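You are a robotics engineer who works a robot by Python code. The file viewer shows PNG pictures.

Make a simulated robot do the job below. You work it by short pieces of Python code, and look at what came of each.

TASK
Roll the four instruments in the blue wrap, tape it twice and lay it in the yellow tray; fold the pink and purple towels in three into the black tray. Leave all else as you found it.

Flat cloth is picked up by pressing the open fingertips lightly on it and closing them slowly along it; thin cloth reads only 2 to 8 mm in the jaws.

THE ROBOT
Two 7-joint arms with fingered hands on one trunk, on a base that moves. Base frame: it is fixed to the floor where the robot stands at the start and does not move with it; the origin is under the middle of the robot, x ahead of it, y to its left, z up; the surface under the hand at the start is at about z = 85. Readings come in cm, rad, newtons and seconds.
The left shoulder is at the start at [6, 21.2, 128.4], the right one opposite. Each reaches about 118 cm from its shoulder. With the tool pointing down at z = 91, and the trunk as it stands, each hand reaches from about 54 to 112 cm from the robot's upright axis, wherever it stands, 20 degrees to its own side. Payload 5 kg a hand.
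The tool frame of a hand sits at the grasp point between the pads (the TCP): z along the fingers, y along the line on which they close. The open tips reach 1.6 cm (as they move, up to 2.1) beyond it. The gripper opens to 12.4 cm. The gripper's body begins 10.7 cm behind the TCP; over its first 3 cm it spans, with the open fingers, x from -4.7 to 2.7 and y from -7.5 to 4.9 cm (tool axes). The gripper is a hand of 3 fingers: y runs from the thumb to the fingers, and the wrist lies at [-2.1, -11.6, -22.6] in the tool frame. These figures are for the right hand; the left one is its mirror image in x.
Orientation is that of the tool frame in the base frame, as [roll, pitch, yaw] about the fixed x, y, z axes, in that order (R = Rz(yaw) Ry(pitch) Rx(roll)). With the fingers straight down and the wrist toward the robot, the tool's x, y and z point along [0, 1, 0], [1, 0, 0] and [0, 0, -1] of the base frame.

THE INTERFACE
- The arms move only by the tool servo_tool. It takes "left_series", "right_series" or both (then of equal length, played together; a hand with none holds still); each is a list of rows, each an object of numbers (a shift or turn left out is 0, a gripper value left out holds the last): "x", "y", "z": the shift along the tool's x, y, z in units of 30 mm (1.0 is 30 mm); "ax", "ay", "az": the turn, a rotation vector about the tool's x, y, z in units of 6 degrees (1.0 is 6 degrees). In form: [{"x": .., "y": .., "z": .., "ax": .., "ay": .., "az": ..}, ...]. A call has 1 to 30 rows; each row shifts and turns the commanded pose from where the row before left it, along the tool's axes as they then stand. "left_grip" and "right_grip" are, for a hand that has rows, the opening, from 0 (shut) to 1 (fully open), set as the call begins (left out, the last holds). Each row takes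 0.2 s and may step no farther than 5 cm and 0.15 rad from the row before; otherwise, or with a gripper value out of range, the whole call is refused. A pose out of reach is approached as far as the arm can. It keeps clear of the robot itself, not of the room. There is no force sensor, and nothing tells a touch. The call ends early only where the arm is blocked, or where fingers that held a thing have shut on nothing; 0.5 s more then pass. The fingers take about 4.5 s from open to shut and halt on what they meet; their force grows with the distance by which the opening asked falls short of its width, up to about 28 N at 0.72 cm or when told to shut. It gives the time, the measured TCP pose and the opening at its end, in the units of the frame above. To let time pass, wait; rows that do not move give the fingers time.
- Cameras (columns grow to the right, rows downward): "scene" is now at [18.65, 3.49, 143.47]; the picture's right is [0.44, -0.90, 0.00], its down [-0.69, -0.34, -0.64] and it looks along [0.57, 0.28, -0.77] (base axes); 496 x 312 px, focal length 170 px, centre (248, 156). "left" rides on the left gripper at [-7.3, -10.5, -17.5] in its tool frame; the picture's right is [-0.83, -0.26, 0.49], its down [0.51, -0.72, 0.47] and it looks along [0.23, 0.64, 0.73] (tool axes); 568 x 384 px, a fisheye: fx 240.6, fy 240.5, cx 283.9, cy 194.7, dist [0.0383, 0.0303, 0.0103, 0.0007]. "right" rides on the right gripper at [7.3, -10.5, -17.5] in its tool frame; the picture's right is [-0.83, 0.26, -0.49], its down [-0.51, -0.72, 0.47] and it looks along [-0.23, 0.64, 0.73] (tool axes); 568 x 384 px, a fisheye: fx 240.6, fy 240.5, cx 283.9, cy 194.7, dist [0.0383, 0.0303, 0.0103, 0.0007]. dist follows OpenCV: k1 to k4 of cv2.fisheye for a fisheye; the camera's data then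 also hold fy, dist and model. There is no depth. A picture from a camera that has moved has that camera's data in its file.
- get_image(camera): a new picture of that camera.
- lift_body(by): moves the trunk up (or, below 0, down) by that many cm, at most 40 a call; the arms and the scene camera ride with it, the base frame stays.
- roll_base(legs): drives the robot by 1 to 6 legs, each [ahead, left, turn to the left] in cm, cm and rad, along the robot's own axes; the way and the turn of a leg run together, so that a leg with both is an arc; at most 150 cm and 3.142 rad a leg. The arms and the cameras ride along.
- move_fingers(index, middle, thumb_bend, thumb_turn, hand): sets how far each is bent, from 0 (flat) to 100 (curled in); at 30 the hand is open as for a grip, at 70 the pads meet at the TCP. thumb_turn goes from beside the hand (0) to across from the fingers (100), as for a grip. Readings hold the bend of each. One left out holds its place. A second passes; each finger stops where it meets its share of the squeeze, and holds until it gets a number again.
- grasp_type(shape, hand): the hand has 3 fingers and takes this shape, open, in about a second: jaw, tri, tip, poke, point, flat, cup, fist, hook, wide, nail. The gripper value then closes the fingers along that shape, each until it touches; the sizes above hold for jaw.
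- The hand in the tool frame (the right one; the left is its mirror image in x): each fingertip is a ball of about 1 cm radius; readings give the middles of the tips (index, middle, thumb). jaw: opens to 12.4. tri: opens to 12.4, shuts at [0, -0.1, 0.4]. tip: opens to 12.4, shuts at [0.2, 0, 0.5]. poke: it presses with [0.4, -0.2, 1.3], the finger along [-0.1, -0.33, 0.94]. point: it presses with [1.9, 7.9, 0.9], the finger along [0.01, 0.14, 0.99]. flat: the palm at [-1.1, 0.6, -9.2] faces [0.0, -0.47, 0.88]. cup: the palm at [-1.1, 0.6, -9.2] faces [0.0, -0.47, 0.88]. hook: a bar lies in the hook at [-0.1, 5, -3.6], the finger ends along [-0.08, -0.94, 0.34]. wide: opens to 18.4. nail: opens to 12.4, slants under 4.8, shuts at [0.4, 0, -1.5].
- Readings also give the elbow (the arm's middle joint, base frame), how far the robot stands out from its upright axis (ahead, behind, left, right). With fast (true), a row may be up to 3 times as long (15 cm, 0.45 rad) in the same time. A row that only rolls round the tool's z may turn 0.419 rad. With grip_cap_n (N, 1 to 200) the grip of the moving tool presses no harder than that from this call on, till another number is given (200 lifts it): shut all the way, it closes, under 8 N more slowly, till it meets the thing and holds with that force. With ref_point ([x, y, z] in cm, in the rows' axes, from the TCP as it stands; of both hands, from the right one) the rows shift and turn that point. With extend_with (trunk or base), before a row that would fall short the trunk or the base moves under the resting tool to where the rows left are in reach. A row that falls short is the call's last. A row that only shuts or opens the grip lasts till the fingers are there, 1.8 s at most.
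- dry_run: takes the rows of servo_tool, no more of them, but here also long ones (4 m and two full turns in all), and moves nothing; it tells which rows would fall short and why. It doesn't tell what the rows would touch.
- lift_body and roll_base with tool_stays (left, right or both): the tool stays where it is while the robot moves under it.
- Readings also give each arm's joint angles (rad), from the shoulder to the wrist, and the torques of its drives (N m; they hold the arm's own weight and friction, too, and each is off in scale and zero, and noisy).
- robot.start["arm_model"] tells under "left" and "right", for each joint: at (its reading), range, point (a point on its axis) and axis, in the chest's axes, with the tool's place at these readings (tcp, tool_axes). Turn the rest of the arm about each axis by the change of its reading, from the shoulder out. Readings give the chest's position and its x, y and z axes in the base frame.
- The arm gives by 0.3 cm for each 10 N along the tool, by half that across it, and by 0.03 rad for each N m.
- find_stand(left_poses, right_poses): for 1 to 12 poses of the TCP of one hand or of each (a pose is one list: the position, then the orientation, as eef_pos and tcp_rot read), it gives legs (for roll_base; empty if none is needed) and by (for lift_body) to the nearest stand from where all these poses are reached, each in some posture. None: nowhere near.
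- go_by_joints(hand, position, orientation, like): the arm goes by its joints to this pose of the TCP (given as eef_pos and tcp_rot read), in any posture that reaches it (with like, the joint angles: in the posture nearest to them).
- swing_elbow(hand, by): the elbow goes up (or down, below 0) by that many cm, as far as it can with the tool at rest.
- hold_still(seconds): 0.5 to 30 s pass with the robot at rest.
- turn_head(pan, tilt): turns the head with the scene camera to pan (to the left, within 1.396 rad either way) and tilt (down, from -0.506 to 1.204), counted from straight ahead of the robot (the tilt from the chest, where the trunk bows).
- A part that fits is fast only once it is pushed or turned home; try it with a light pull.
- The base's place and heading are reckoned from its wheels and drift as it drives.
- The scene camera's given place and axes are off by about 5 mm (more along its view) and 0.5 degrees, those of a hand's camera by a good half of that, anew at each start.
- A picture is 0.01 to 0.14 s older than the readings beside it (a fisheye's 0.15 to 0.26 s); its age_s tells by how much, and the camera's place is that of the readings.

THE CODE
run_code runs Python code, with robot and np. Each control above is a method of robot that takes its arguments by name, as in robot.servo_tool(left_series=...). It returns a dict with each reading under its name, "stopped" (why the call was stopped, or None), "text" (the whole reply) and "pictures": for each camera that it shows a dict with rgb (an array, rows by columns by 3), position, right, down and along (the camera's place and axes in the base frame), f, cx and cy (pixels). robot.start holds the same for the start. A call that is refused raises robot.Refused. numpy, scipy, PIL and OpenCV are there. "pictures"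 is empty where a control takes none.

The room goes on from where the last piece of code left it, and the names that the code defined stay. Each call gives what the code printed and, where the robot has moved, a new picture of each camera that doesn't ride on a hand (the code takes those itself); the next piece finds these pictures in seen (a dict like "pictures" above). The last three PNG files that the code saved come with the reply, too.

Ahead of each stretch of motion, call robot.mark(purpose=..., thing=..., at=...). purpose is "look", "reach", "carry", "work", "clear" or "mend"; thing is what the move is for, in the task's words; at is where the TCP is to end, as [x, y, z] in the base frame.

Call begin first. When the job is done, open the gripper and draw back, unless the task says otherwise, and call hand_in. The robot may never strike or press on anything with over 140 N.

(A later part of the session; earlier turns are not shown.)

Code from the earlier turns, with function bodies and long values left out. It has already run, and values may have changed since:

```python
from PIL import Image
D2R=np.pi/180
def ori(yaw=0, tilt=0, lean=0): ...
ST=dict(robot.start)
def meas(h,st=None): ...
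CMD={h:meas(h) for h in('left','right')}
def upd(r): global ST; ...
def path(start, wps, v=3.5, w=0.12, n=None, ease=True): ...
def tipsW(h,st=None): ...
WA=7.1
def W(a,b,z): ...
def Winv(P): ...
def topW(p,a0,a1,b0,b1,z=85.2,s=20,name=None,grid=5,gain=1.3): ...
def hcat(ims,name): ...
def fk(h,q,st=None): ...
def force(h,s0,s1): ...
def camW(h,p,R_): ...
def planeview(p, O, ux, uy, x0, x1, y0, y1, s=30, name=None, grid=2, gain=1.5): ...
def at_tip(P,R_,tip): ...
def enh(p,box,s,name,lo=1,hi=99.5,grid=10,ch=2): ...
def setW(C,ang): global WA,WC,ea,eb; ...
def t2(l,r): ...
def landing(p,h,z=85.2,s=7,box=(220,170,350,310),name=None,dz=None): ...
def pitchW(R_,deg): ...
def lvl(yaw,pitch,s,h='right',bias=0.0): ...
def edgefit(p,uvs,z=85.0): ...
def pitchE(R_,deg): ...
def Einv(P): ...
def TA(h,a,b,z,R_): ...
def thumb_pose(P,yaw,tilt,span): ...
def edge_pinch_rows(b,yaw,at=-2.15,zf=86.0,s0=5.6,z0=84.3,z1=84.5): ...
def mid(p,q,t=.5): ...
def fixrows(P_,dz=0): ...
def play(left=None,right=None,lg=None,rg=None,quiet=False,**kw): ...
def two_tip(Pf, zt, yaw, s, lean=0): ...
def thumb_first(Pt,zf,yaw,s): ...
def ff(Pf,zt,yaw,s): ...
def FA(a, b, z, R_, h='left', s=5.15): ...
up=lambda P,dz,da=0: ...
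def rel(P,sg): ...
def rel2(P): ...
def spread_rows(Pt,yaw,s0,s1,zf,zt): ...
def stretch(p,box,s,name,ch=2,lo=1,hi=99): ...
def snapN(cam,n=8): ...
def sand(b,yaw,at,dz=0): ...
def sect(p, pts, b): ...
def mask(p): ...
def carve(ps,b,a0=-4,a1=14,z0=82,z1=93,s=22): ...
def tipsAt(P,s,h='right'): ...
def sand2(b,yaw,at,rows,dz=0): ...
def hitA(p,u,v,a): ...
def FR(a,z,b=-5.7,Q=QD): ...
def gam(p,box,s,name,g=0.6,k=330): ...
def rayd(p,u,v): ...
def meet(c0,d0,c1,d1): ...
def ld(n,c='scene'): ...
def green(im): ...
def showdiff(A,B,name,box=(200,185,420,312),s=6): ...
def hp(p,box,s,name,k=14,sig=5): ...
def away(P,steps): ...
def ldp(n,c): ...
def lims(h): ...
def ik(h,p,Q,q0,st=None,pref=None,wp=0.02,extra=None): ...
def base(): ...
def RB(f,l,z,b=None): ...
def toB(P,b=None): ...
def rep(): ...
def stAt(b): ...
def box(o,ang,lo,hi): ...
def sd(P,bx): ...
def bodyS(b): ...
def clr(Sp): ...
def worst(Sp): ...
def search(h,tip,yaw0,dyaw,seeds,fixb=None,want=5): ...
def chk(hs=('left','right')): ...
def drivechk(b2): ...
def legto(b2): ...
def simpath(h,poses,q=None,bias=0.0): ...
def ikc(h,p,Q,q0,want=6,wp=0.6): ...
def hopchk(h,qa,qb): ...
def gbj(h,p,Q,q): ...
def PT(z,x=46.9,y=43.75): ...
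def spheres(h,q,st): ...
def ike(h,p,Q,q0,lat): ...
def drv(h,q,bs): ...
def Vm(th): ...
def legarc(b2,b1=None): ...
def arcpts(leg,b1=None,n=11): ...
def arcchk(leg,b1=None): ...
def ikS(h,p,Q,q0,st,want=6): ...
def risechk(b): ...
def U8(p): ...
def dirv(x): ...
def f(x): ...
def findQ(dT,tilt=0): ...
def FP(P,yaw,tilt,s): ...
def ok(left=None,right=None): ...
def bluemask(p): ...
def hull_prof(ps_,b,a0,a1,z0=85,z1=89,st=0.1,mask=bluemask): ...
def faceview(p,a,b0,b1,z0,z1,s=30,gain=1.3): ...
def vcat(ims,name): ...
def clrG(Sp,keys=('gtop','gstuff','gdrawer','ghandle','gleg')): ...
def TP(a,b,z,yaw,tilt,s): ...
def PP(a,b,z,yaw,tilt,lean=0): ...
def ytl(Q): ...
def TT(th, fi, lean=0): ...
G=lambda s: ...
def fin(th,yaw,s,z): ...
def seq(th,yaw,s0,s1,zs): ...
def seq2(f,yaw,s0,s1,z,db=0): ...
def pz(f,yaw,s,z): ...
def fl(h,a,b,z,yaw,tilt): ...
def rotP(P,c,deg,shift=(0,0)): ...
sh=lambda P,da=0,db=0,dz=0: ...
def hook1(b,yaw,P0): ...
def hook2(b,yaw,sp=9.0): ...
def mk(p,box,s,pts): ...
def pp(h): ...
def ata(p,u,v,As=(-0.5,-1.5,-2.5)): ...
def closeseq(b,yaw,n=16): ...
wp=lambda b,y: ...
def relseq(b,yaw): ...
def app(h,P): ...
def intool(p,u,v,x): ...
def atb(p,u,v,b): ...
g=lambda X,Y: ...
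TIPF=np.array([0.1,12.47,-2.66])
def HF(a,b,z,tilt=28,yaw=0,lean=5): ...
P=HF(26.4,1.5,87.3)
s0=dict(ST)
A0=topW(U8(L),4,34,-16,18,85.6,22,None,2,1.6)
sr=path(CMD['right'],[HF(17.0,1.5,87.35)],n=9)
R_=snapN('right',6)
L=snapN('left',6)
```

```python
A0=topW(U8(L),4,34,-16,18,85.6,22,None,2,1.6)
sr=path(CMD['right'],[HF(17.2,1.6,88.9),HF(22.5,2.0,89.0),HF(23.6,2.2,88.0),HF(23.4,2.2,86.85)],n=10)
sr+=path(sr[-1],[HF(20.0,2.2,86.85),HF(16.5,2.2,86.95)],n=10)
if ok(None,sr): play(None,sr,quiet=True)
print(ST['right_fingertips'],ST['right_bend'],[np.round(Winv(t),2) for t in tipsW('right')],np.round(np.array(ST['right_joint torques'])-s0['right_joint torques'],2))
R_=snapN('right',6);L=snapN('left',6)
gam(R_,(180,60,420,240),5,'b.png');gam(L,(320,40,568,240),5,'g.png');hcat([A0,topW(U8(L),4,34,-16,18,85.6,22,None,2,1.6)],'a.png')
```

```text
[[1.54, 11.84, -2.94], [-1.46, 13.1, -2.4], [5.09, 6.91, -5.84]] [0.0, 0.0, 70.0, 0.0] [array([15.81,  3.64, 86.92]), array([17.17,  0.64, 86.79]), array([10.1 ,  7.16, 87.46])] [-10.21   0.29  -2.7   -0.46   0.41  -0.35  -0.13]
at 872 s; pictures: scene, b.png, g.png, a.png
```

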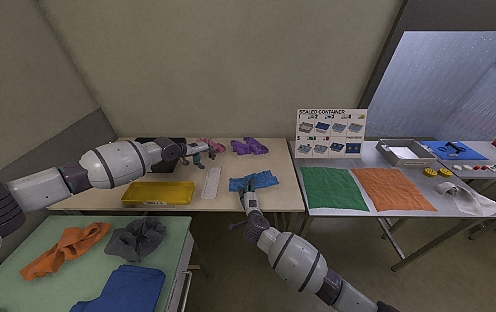

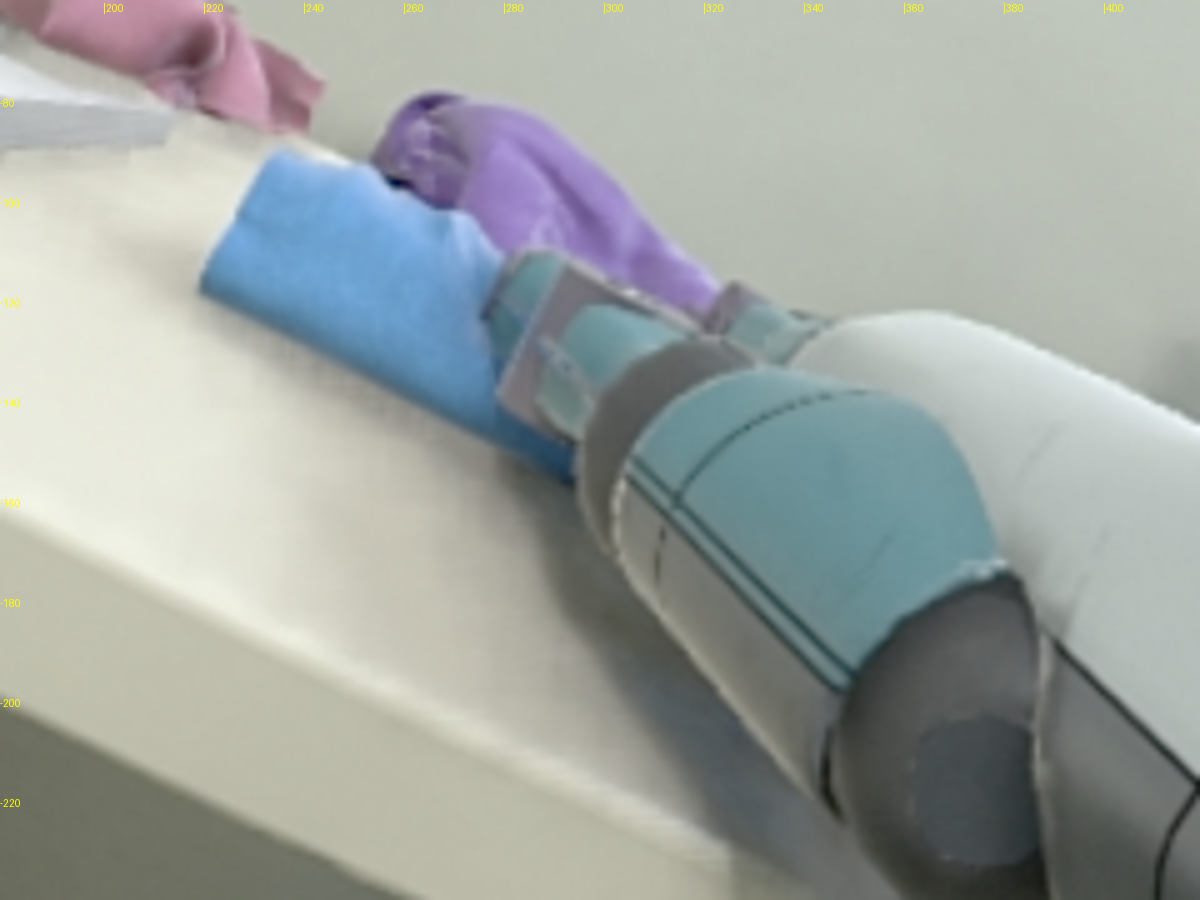

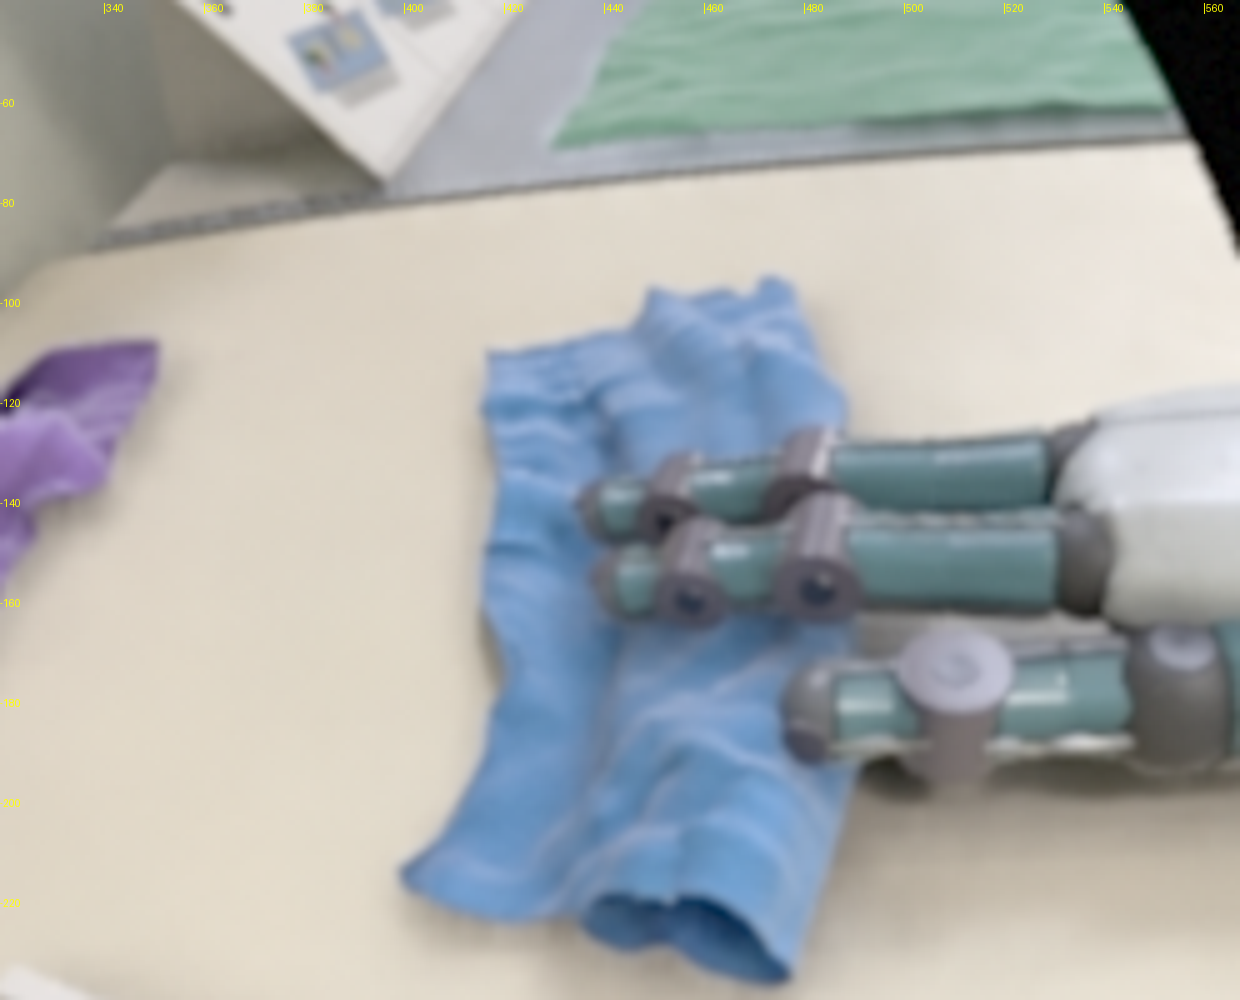

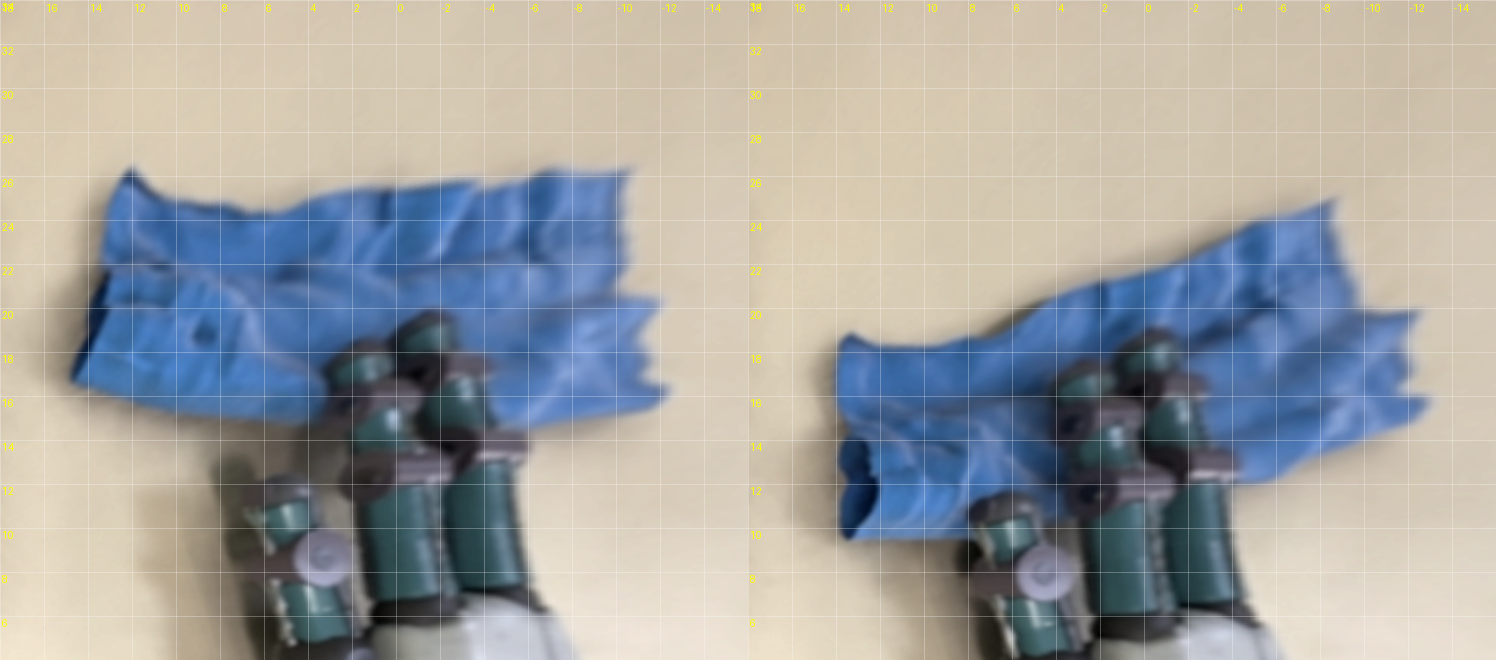

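```python
sr=path(CMD['right'],[HF(16.8,2.0,89.5,26),(W(12,-2,90.5),ori(WA+8,12)),(W(13.5,-3.5,92.5),ori(WA+12,0))],n=10)
if ok(None,sr):
    robot.mark(purpose='reach',thing='blue wrap',at=[float(x) for x in W(13,-1,88)])
    play(None,sr,quiet=True)
    upd(robot.grasp_type(shape='jaw',hand='right'))
    play(None,[CMD['right']]*2,quiet=True)
print(ST['right_fingertips'],ST['right_bend'])
R_=snapN('right',8);L=snapN('left',8)
gam(R_,(60,100,400,384),3,'g.png');topW(U8(R_),4,30,-16,18,85.8,26,'b.png',2,1.6);topW(U8(L),4,30,-16,18,85.8,26,'a.png',2,1.6)
```

```text
[[0.89, 7.24, 0.37], [-1.49, 7.24, 0.55], [0.04, -7.27, 0.14]] [30.0, 30.0, 32.0, 97.0]
at 876 s; pictures: scene, g.png, b.png, a.png
```

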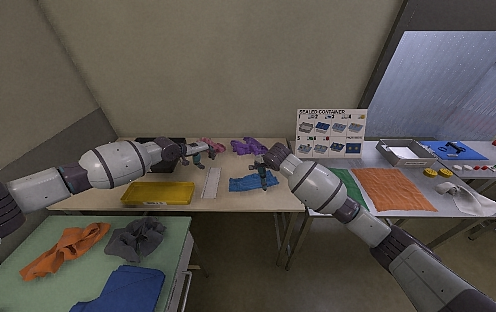

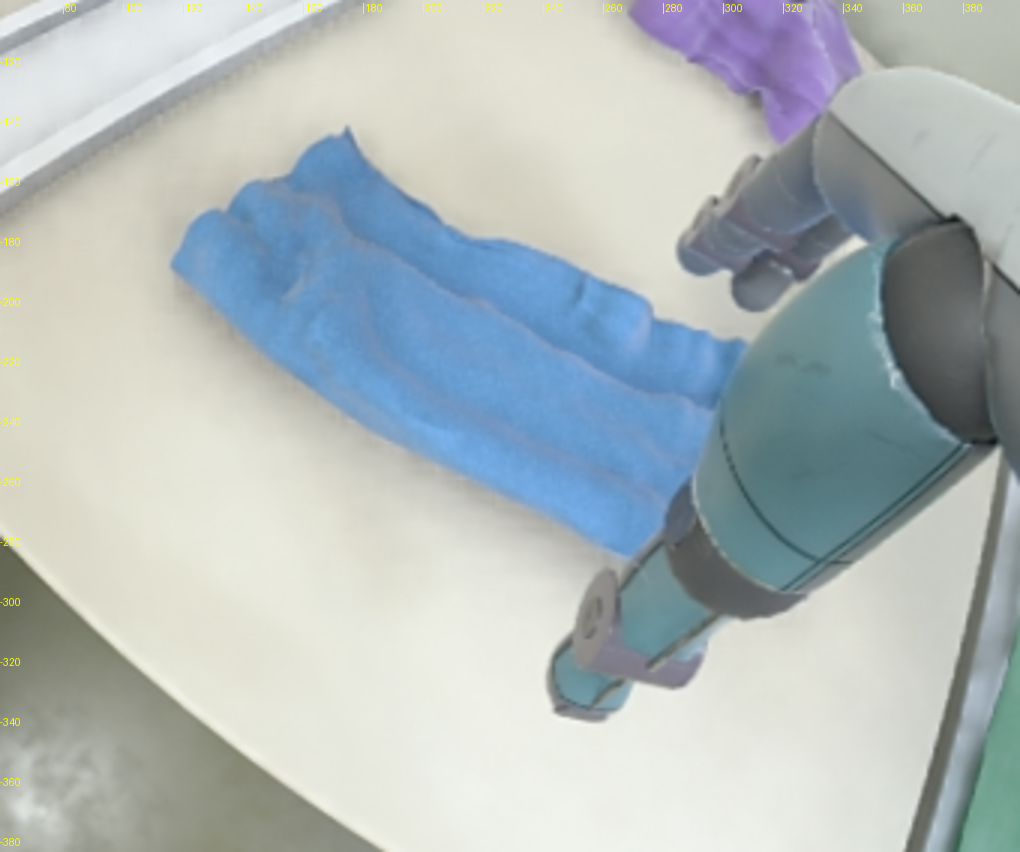

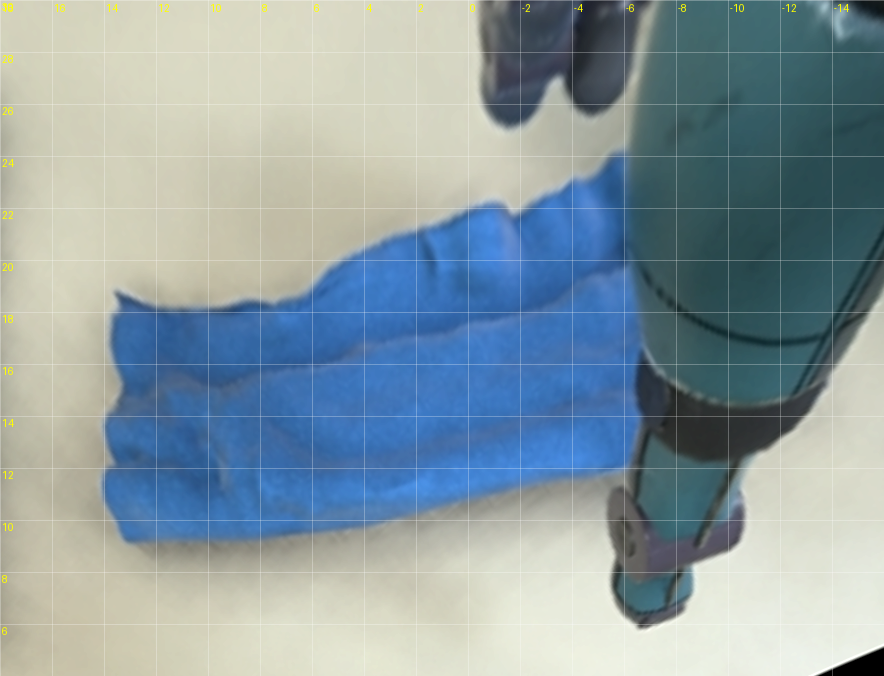

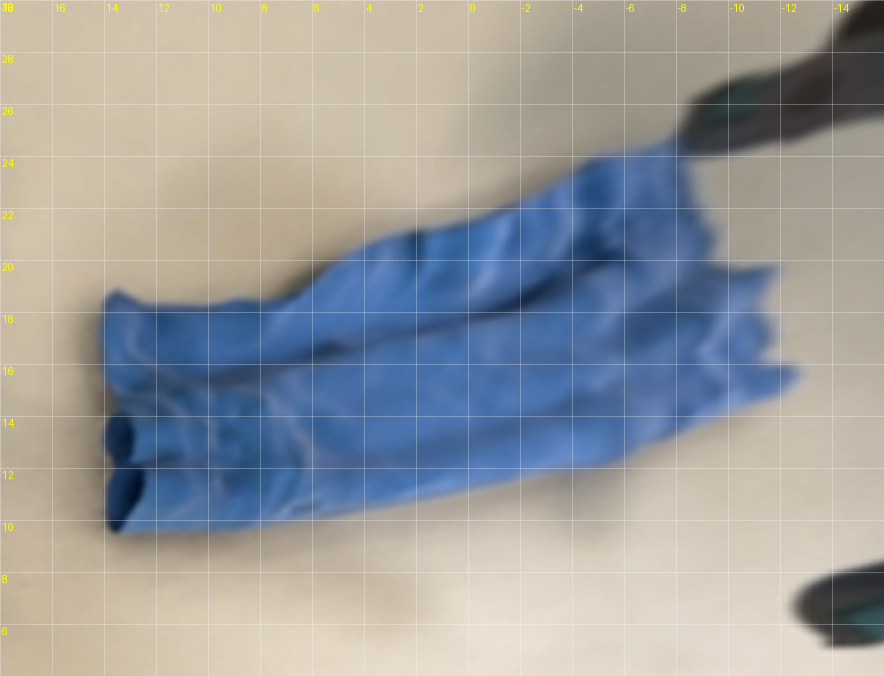

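```python
L=snapN('left',30);R_=snapN('right',20);S=snapN('scene',20)
gam(L,(390,190,500,250),12,'a.png',0.5,330)
def enh(p,box,s,name):
    u0,v0,u1,v1=box;im=p['rgb'][v0:v1,u0:u1].astype(np.float32);g=im[...,2]+im[...,1]
    m=(im[...,2]>im[...,0]*1.3);lo,hi=np.percentile(g[m],[1,99.5]);o=np.clip((g-lo)/(hi-lo),0,1)*255
    I=Image.fromarray(o.astype(np.uint8)).resize(((u1-u0)*s,(v1-v0)*s),Image.BICUBIC);I.save(name);return I
enh(R_,(105,130,315,295),6,'g.png');enh(L,(385,85,505,245),7,'b.png')
```

```text
at 876 s; pictures: a.png, g.png, b.png
```

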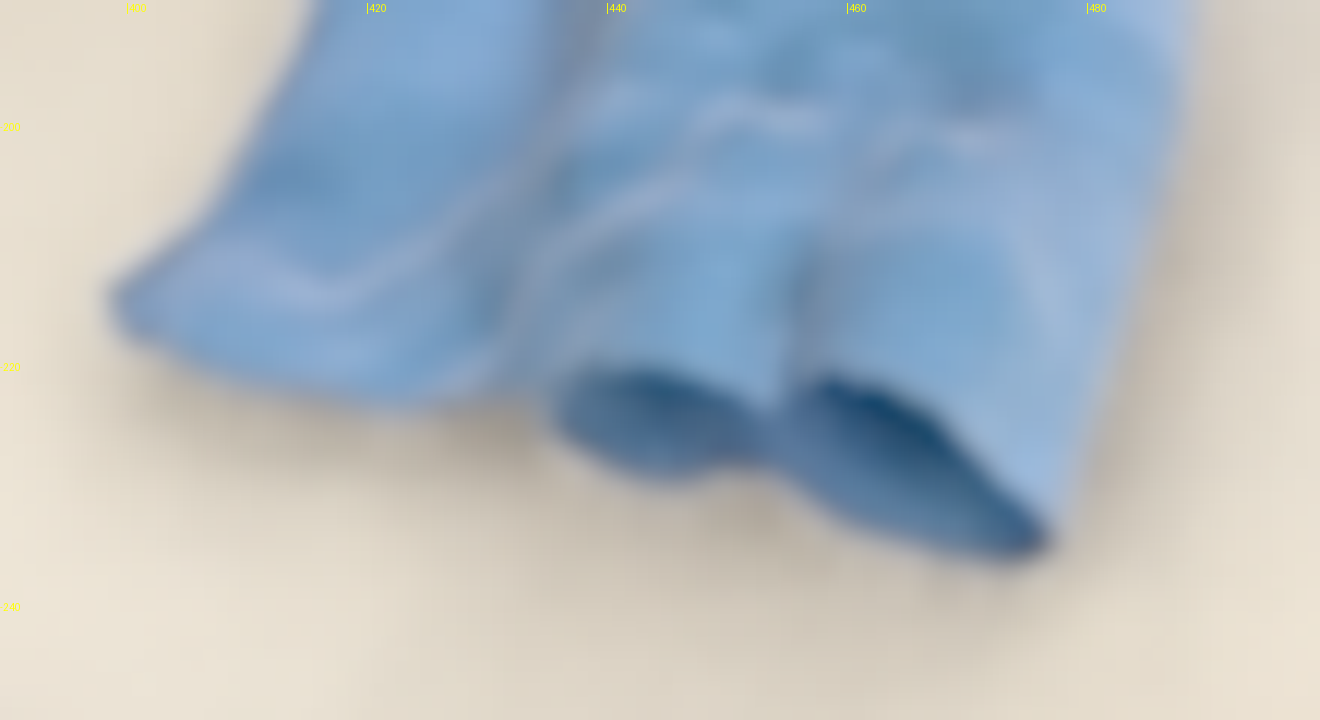

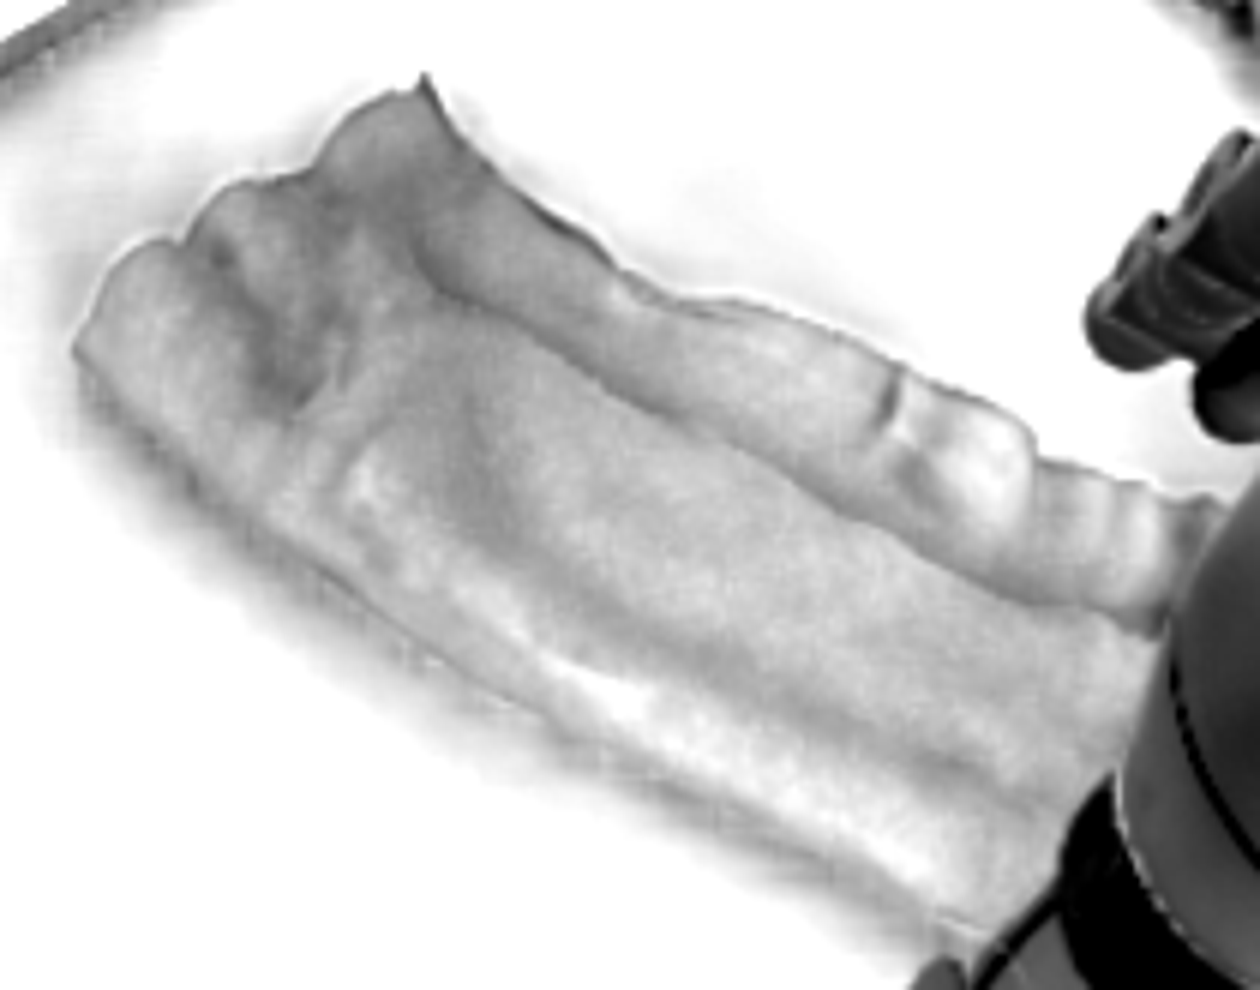

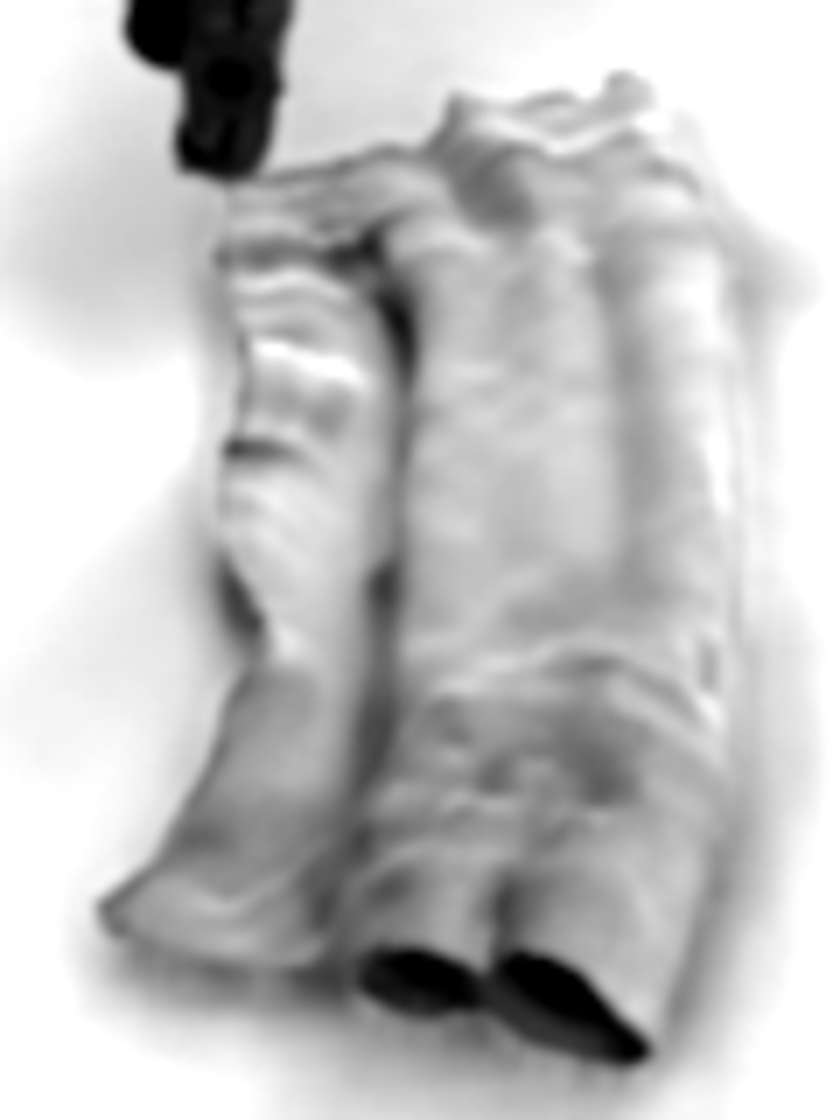

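```python
sp=9.0
def FJ(a,b,z,yaw=12,tilt=-8,sp=9.0): return at_tip(W(a,b,z),ori(WA+yaw,tilt),[-0.35,sp/2,0.52])
sr=path(CMD['right'],[FJ(17.5,0,90.0),FJ(16.3,0.3,88.4)],n=10)
if ok(None,sr): play(None,sr,None,G(sp),quiet=True)
s0=dict(ST);print(ST['right_fingertips'],[np.round(Winv(t),2) for t in tipsW('right')])
play(None,path(CMD['right'],[FJ(16.3,0.3,86.9)],n=3),quiet=True)
print(ST['right_fingertips'],[np.round(Winv(t),2) for t in tipsW('right')],force('right',s0,ST),np.round(meas('right')[0]-CMD['right'][0],2))
R_=snapN('right',8);L=snapN('left',8)
gam(R_,(60,100,400,384),3,'g.png');gam(L,(385,85,505,245),6,'a.png')
```

```text
[[0.92, 4.34, 0.47], [-1.49, 4.47, 0.49], [0.02, -4.49, 0.45]] [array([15.84,  1.48, 88.27]), array([16.47, -0.85, 88.23]), array([ 7.48, -1.23, 89.52])]
[[0.84, 4.53, 0.46], [-1.52, 4.47, 0.38], [0.02, -4.49, 0.45]] [array([16.19,  1.48, 87.11]), array([16.63, -0.84, 87.2 ]), array([ 7.62, -1.2 , 88.3 ])] [ 0.8 -1.5  6.5] [0.09 0.01 0.12]
at 879 s; pictures: scene, g.png, a.png
```

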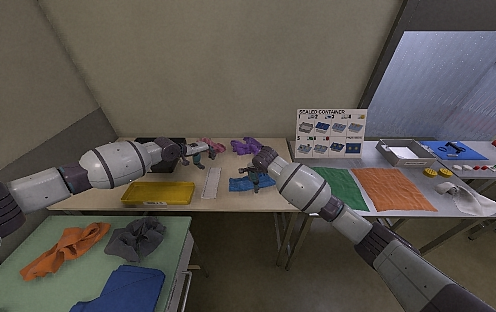

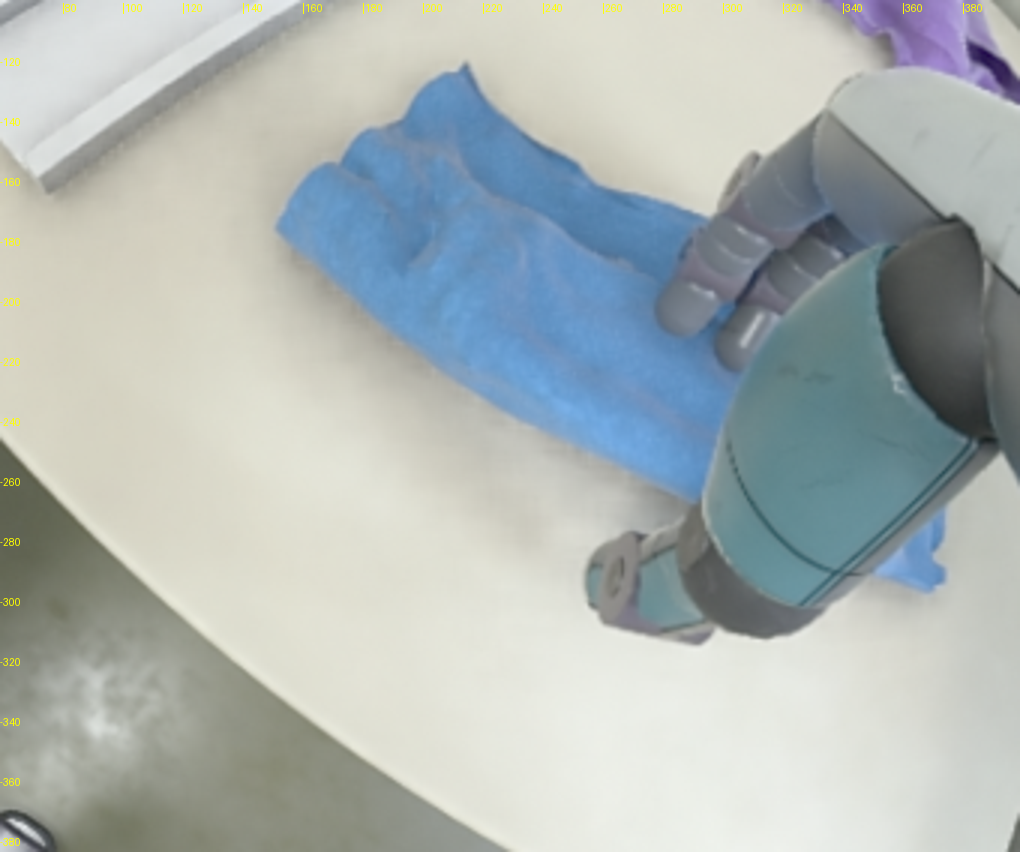

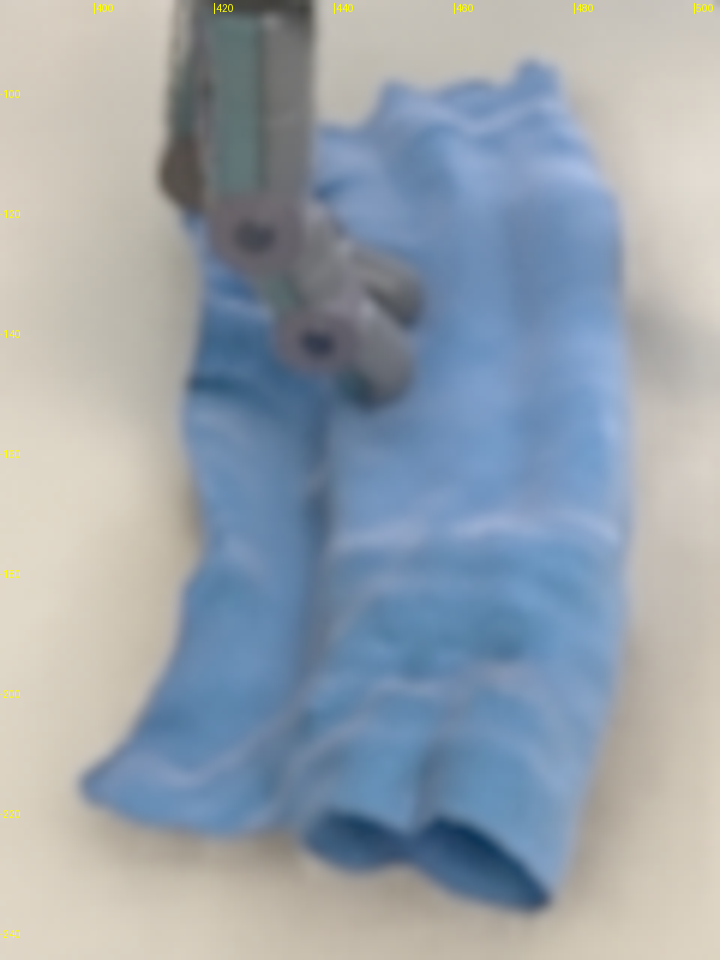

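```python
A0=topW(U8(L),2,28,-16,18,85.8,22,None,2,1.6)
d=np.array([np.cos(12*D2R),np.sin(12*D2R)])
e=np.array([16.3,0.3])-5.0*d
sr=path(CMD['right'],[FJ(e[0],e[1],86.95)],n=9)
if ok(None,sr):
    robot.mark(purpose='work',thing='blue wrap',at=[float(x) for x in sr[-1][0]])
    play(None,sr,quiet=True)
print(ST['right_fingertips'],[np.round(Winv(t),2) for t in tipsW('right')],force('right',s0,ST),np.round(meas('right')[0]-CMD['right'][0],2))
R_=snapN('right',8);L=snapN('left',8)
gam(R_,(60,100,400,384),3,'g.png');hcat([A0,topW(U8(L),2,28,-16,18,85.8,22,None,2,1.6)],'a.png');enh(L,(400,85,530,255),6,'b.png')
```

```text
[[0.94, 4.33, 0.45], [-1.53, 4.41, 0.56], [-0.02, -4.63, 0.41]] [array([11.17,  0.46, 87.26]), array([11.75, -1.94, 87.14]), array([ 2.69, -2.34, 88.42])] [ 1.6 -1.8 11.2] [ 0.18 -0.02  0.16]
at 882 s; pictures: scene, g.png, a.png, b.png
```

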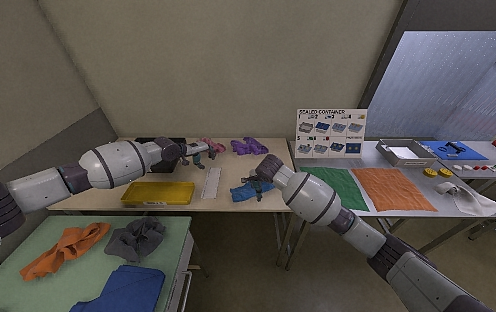

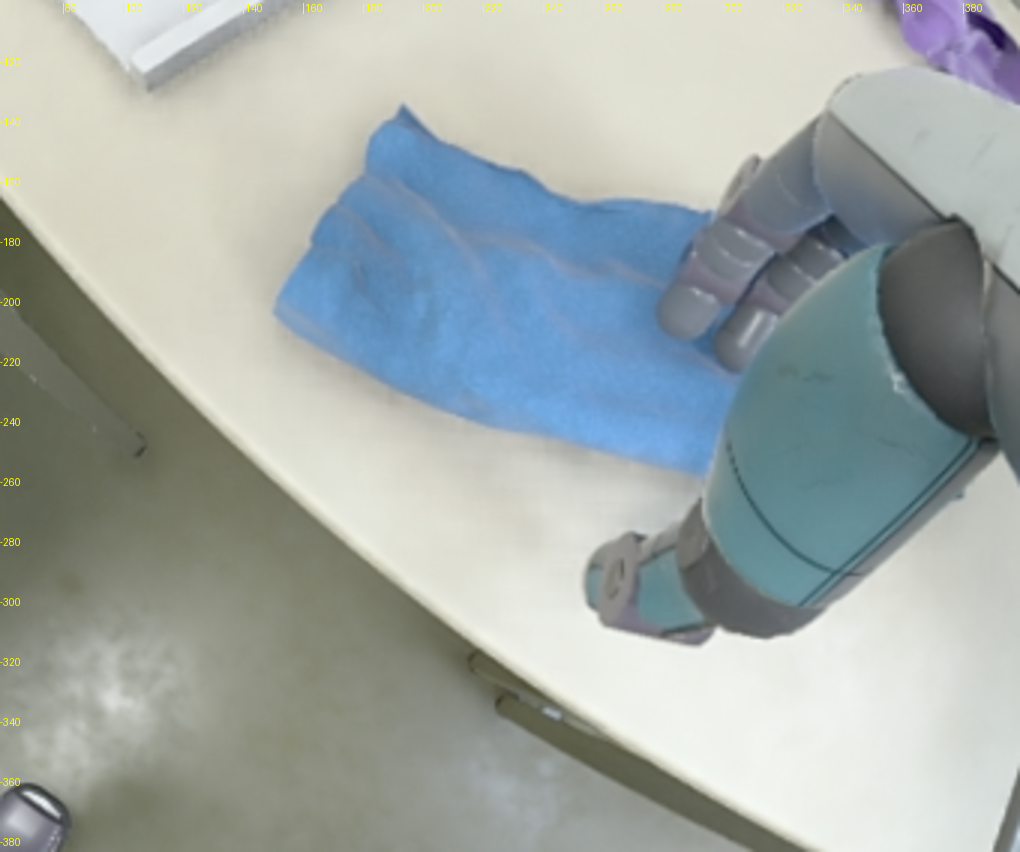

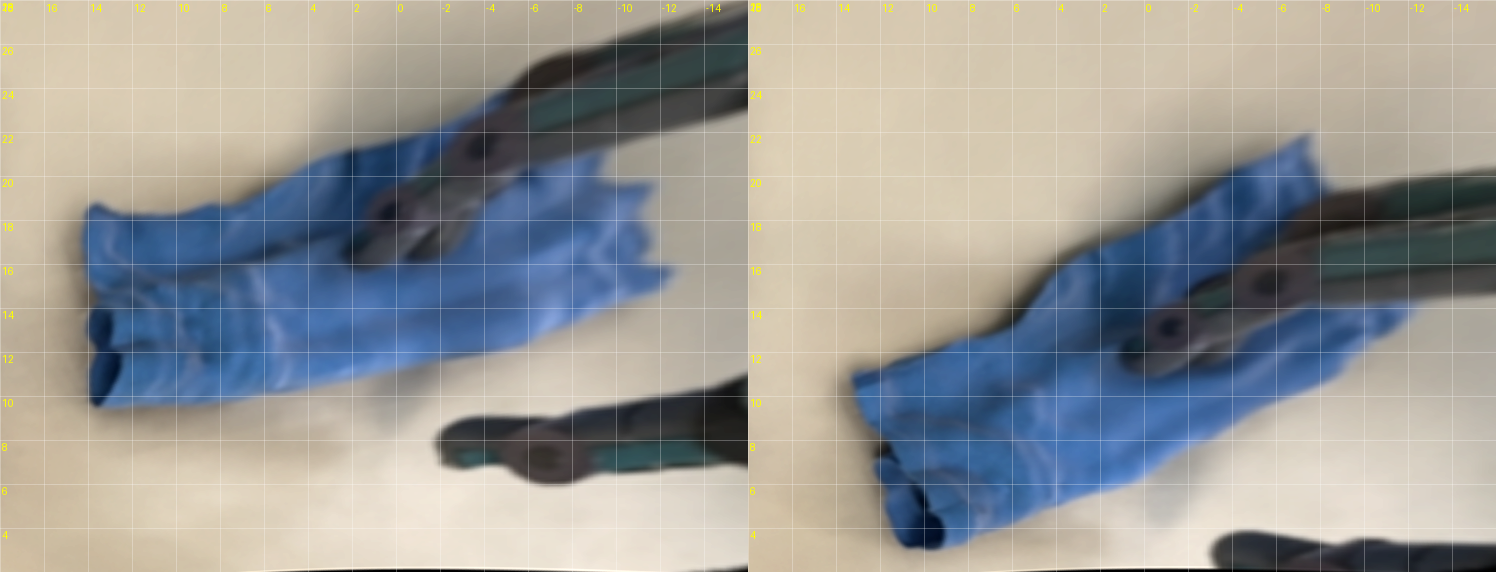

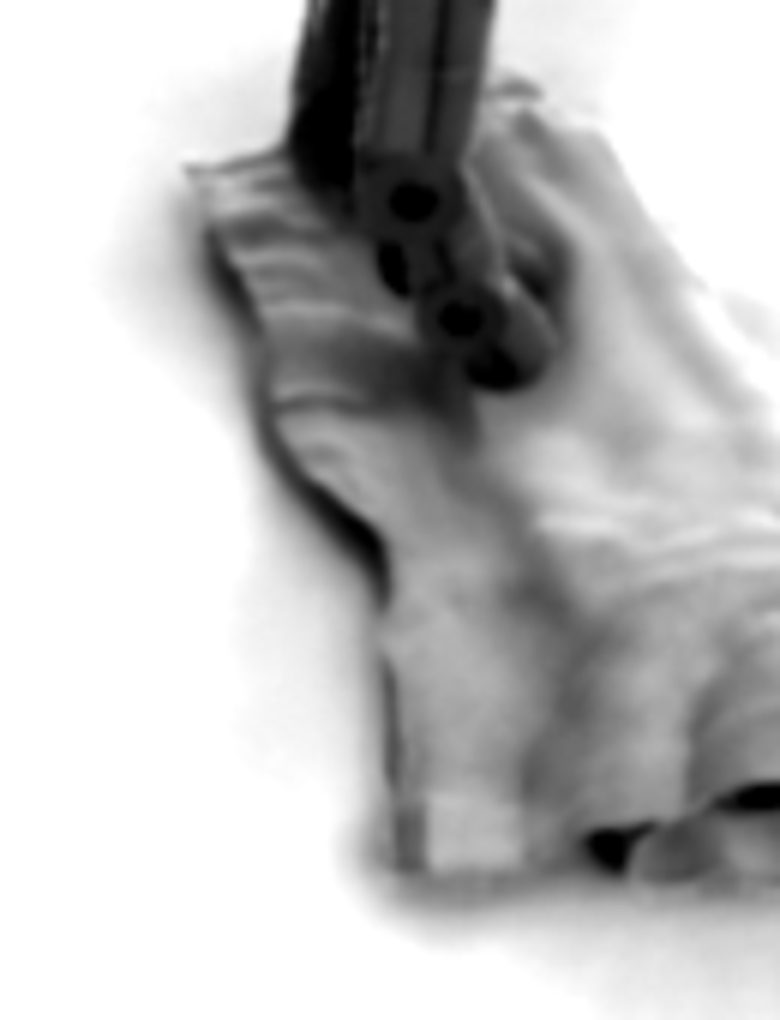

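```python
yw=24;n_=np.array([np.cos(yw*D2R),np.sin(yw*D2R)]);C=np.array([10.3,0.8])
f=C+4.35*n_
sr=path(CMD['right'],[FJ(11.6,-0.6,88.3,13,-8),FJ(f[0],f[1],88.2,yw,-2),FJ(f[0],f[1],87.6,yw,0)],n=7)
if ok(None,sr):
    robot.mark(purpose='mend',thing='blue wrap',at=[float(x) for x in sr[-1][0]])
    play(None,sr,quiet=True)
print([np.round(Winv(t),2) for t in tipsW('right')])
R_=snapN('right',8);L=snapN('left',8)
landing(U8(R_),'right',85.3,4,(110,120,380,360),'g.png');topW(U8(L),0,26,-16,18,85.8,26,'a.png',2,1.6);topW(U8(R_),0,26,-16,18,85.8,26,'b.png',2,1.6)
```

```text
[array([13.78,  3.65, 87.52]), array([14.79,  1.29, 87.49]), array([ 5.82, -0.9 , 87.53])]
at 883 s; pictures: scene, g.png, a.png, b.png
```

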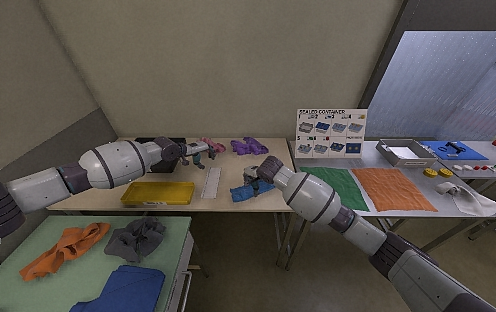

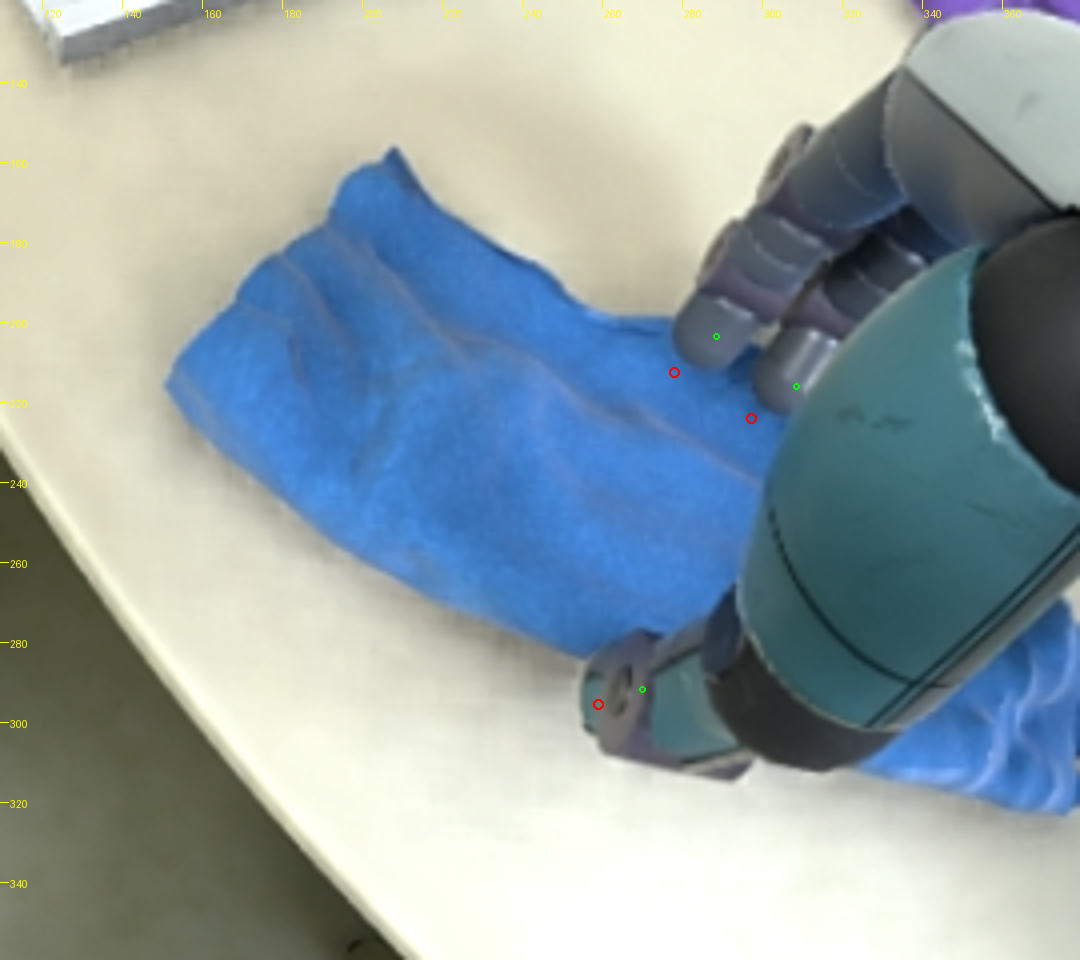

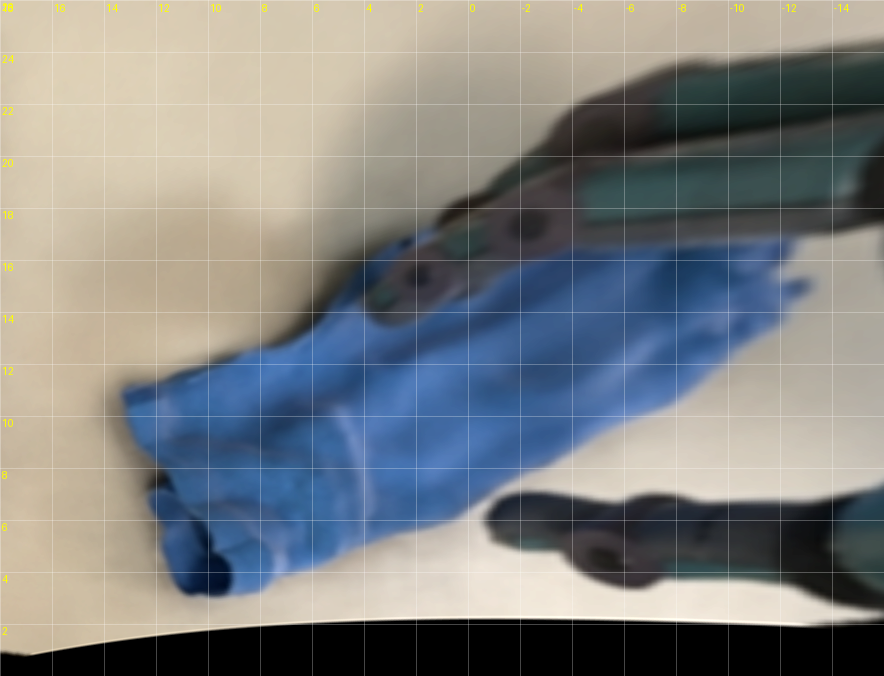

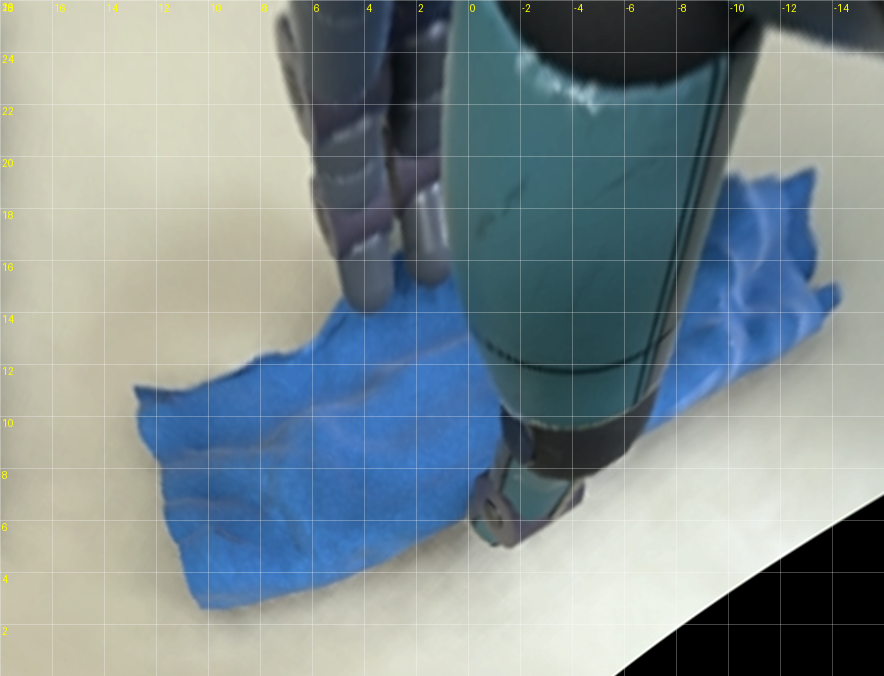

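```python
f2=f-0.5*n_
sr=path(CMD['right'],[FJ(f2[0],f2[1],87.0,yw,0),FJ(f2[0],f2[1],86.28,yw,0)],n=4)
if ok(None,sr):
    play(None,sr,quiet=True)
    play(None,[CMD['right']]*9,None,0,quiet=True,grip_cap_n=6)
print([np.round(Winv(t),2) for t in tipsW('right')],ST['right_gripper_width'],ST['right_bend'])
R_=snapN('right',8);L=snapN('left',8)
gam(R_,(110,120,400,360),4,'g.png');topW(U8(L),0,26,-16,18,85.8,26,'a.png',2,1.6)
```

```text
[array([11.38,  2.56, 86.16]), array([12.57,  0.27, 86.1 ]), array([ 6.16, -0.78, 86.2 ])] 3.86 [61.0, 60.0, 57.0, 100.0]
at 893 s; pictures: scene, g.png, a.png
```

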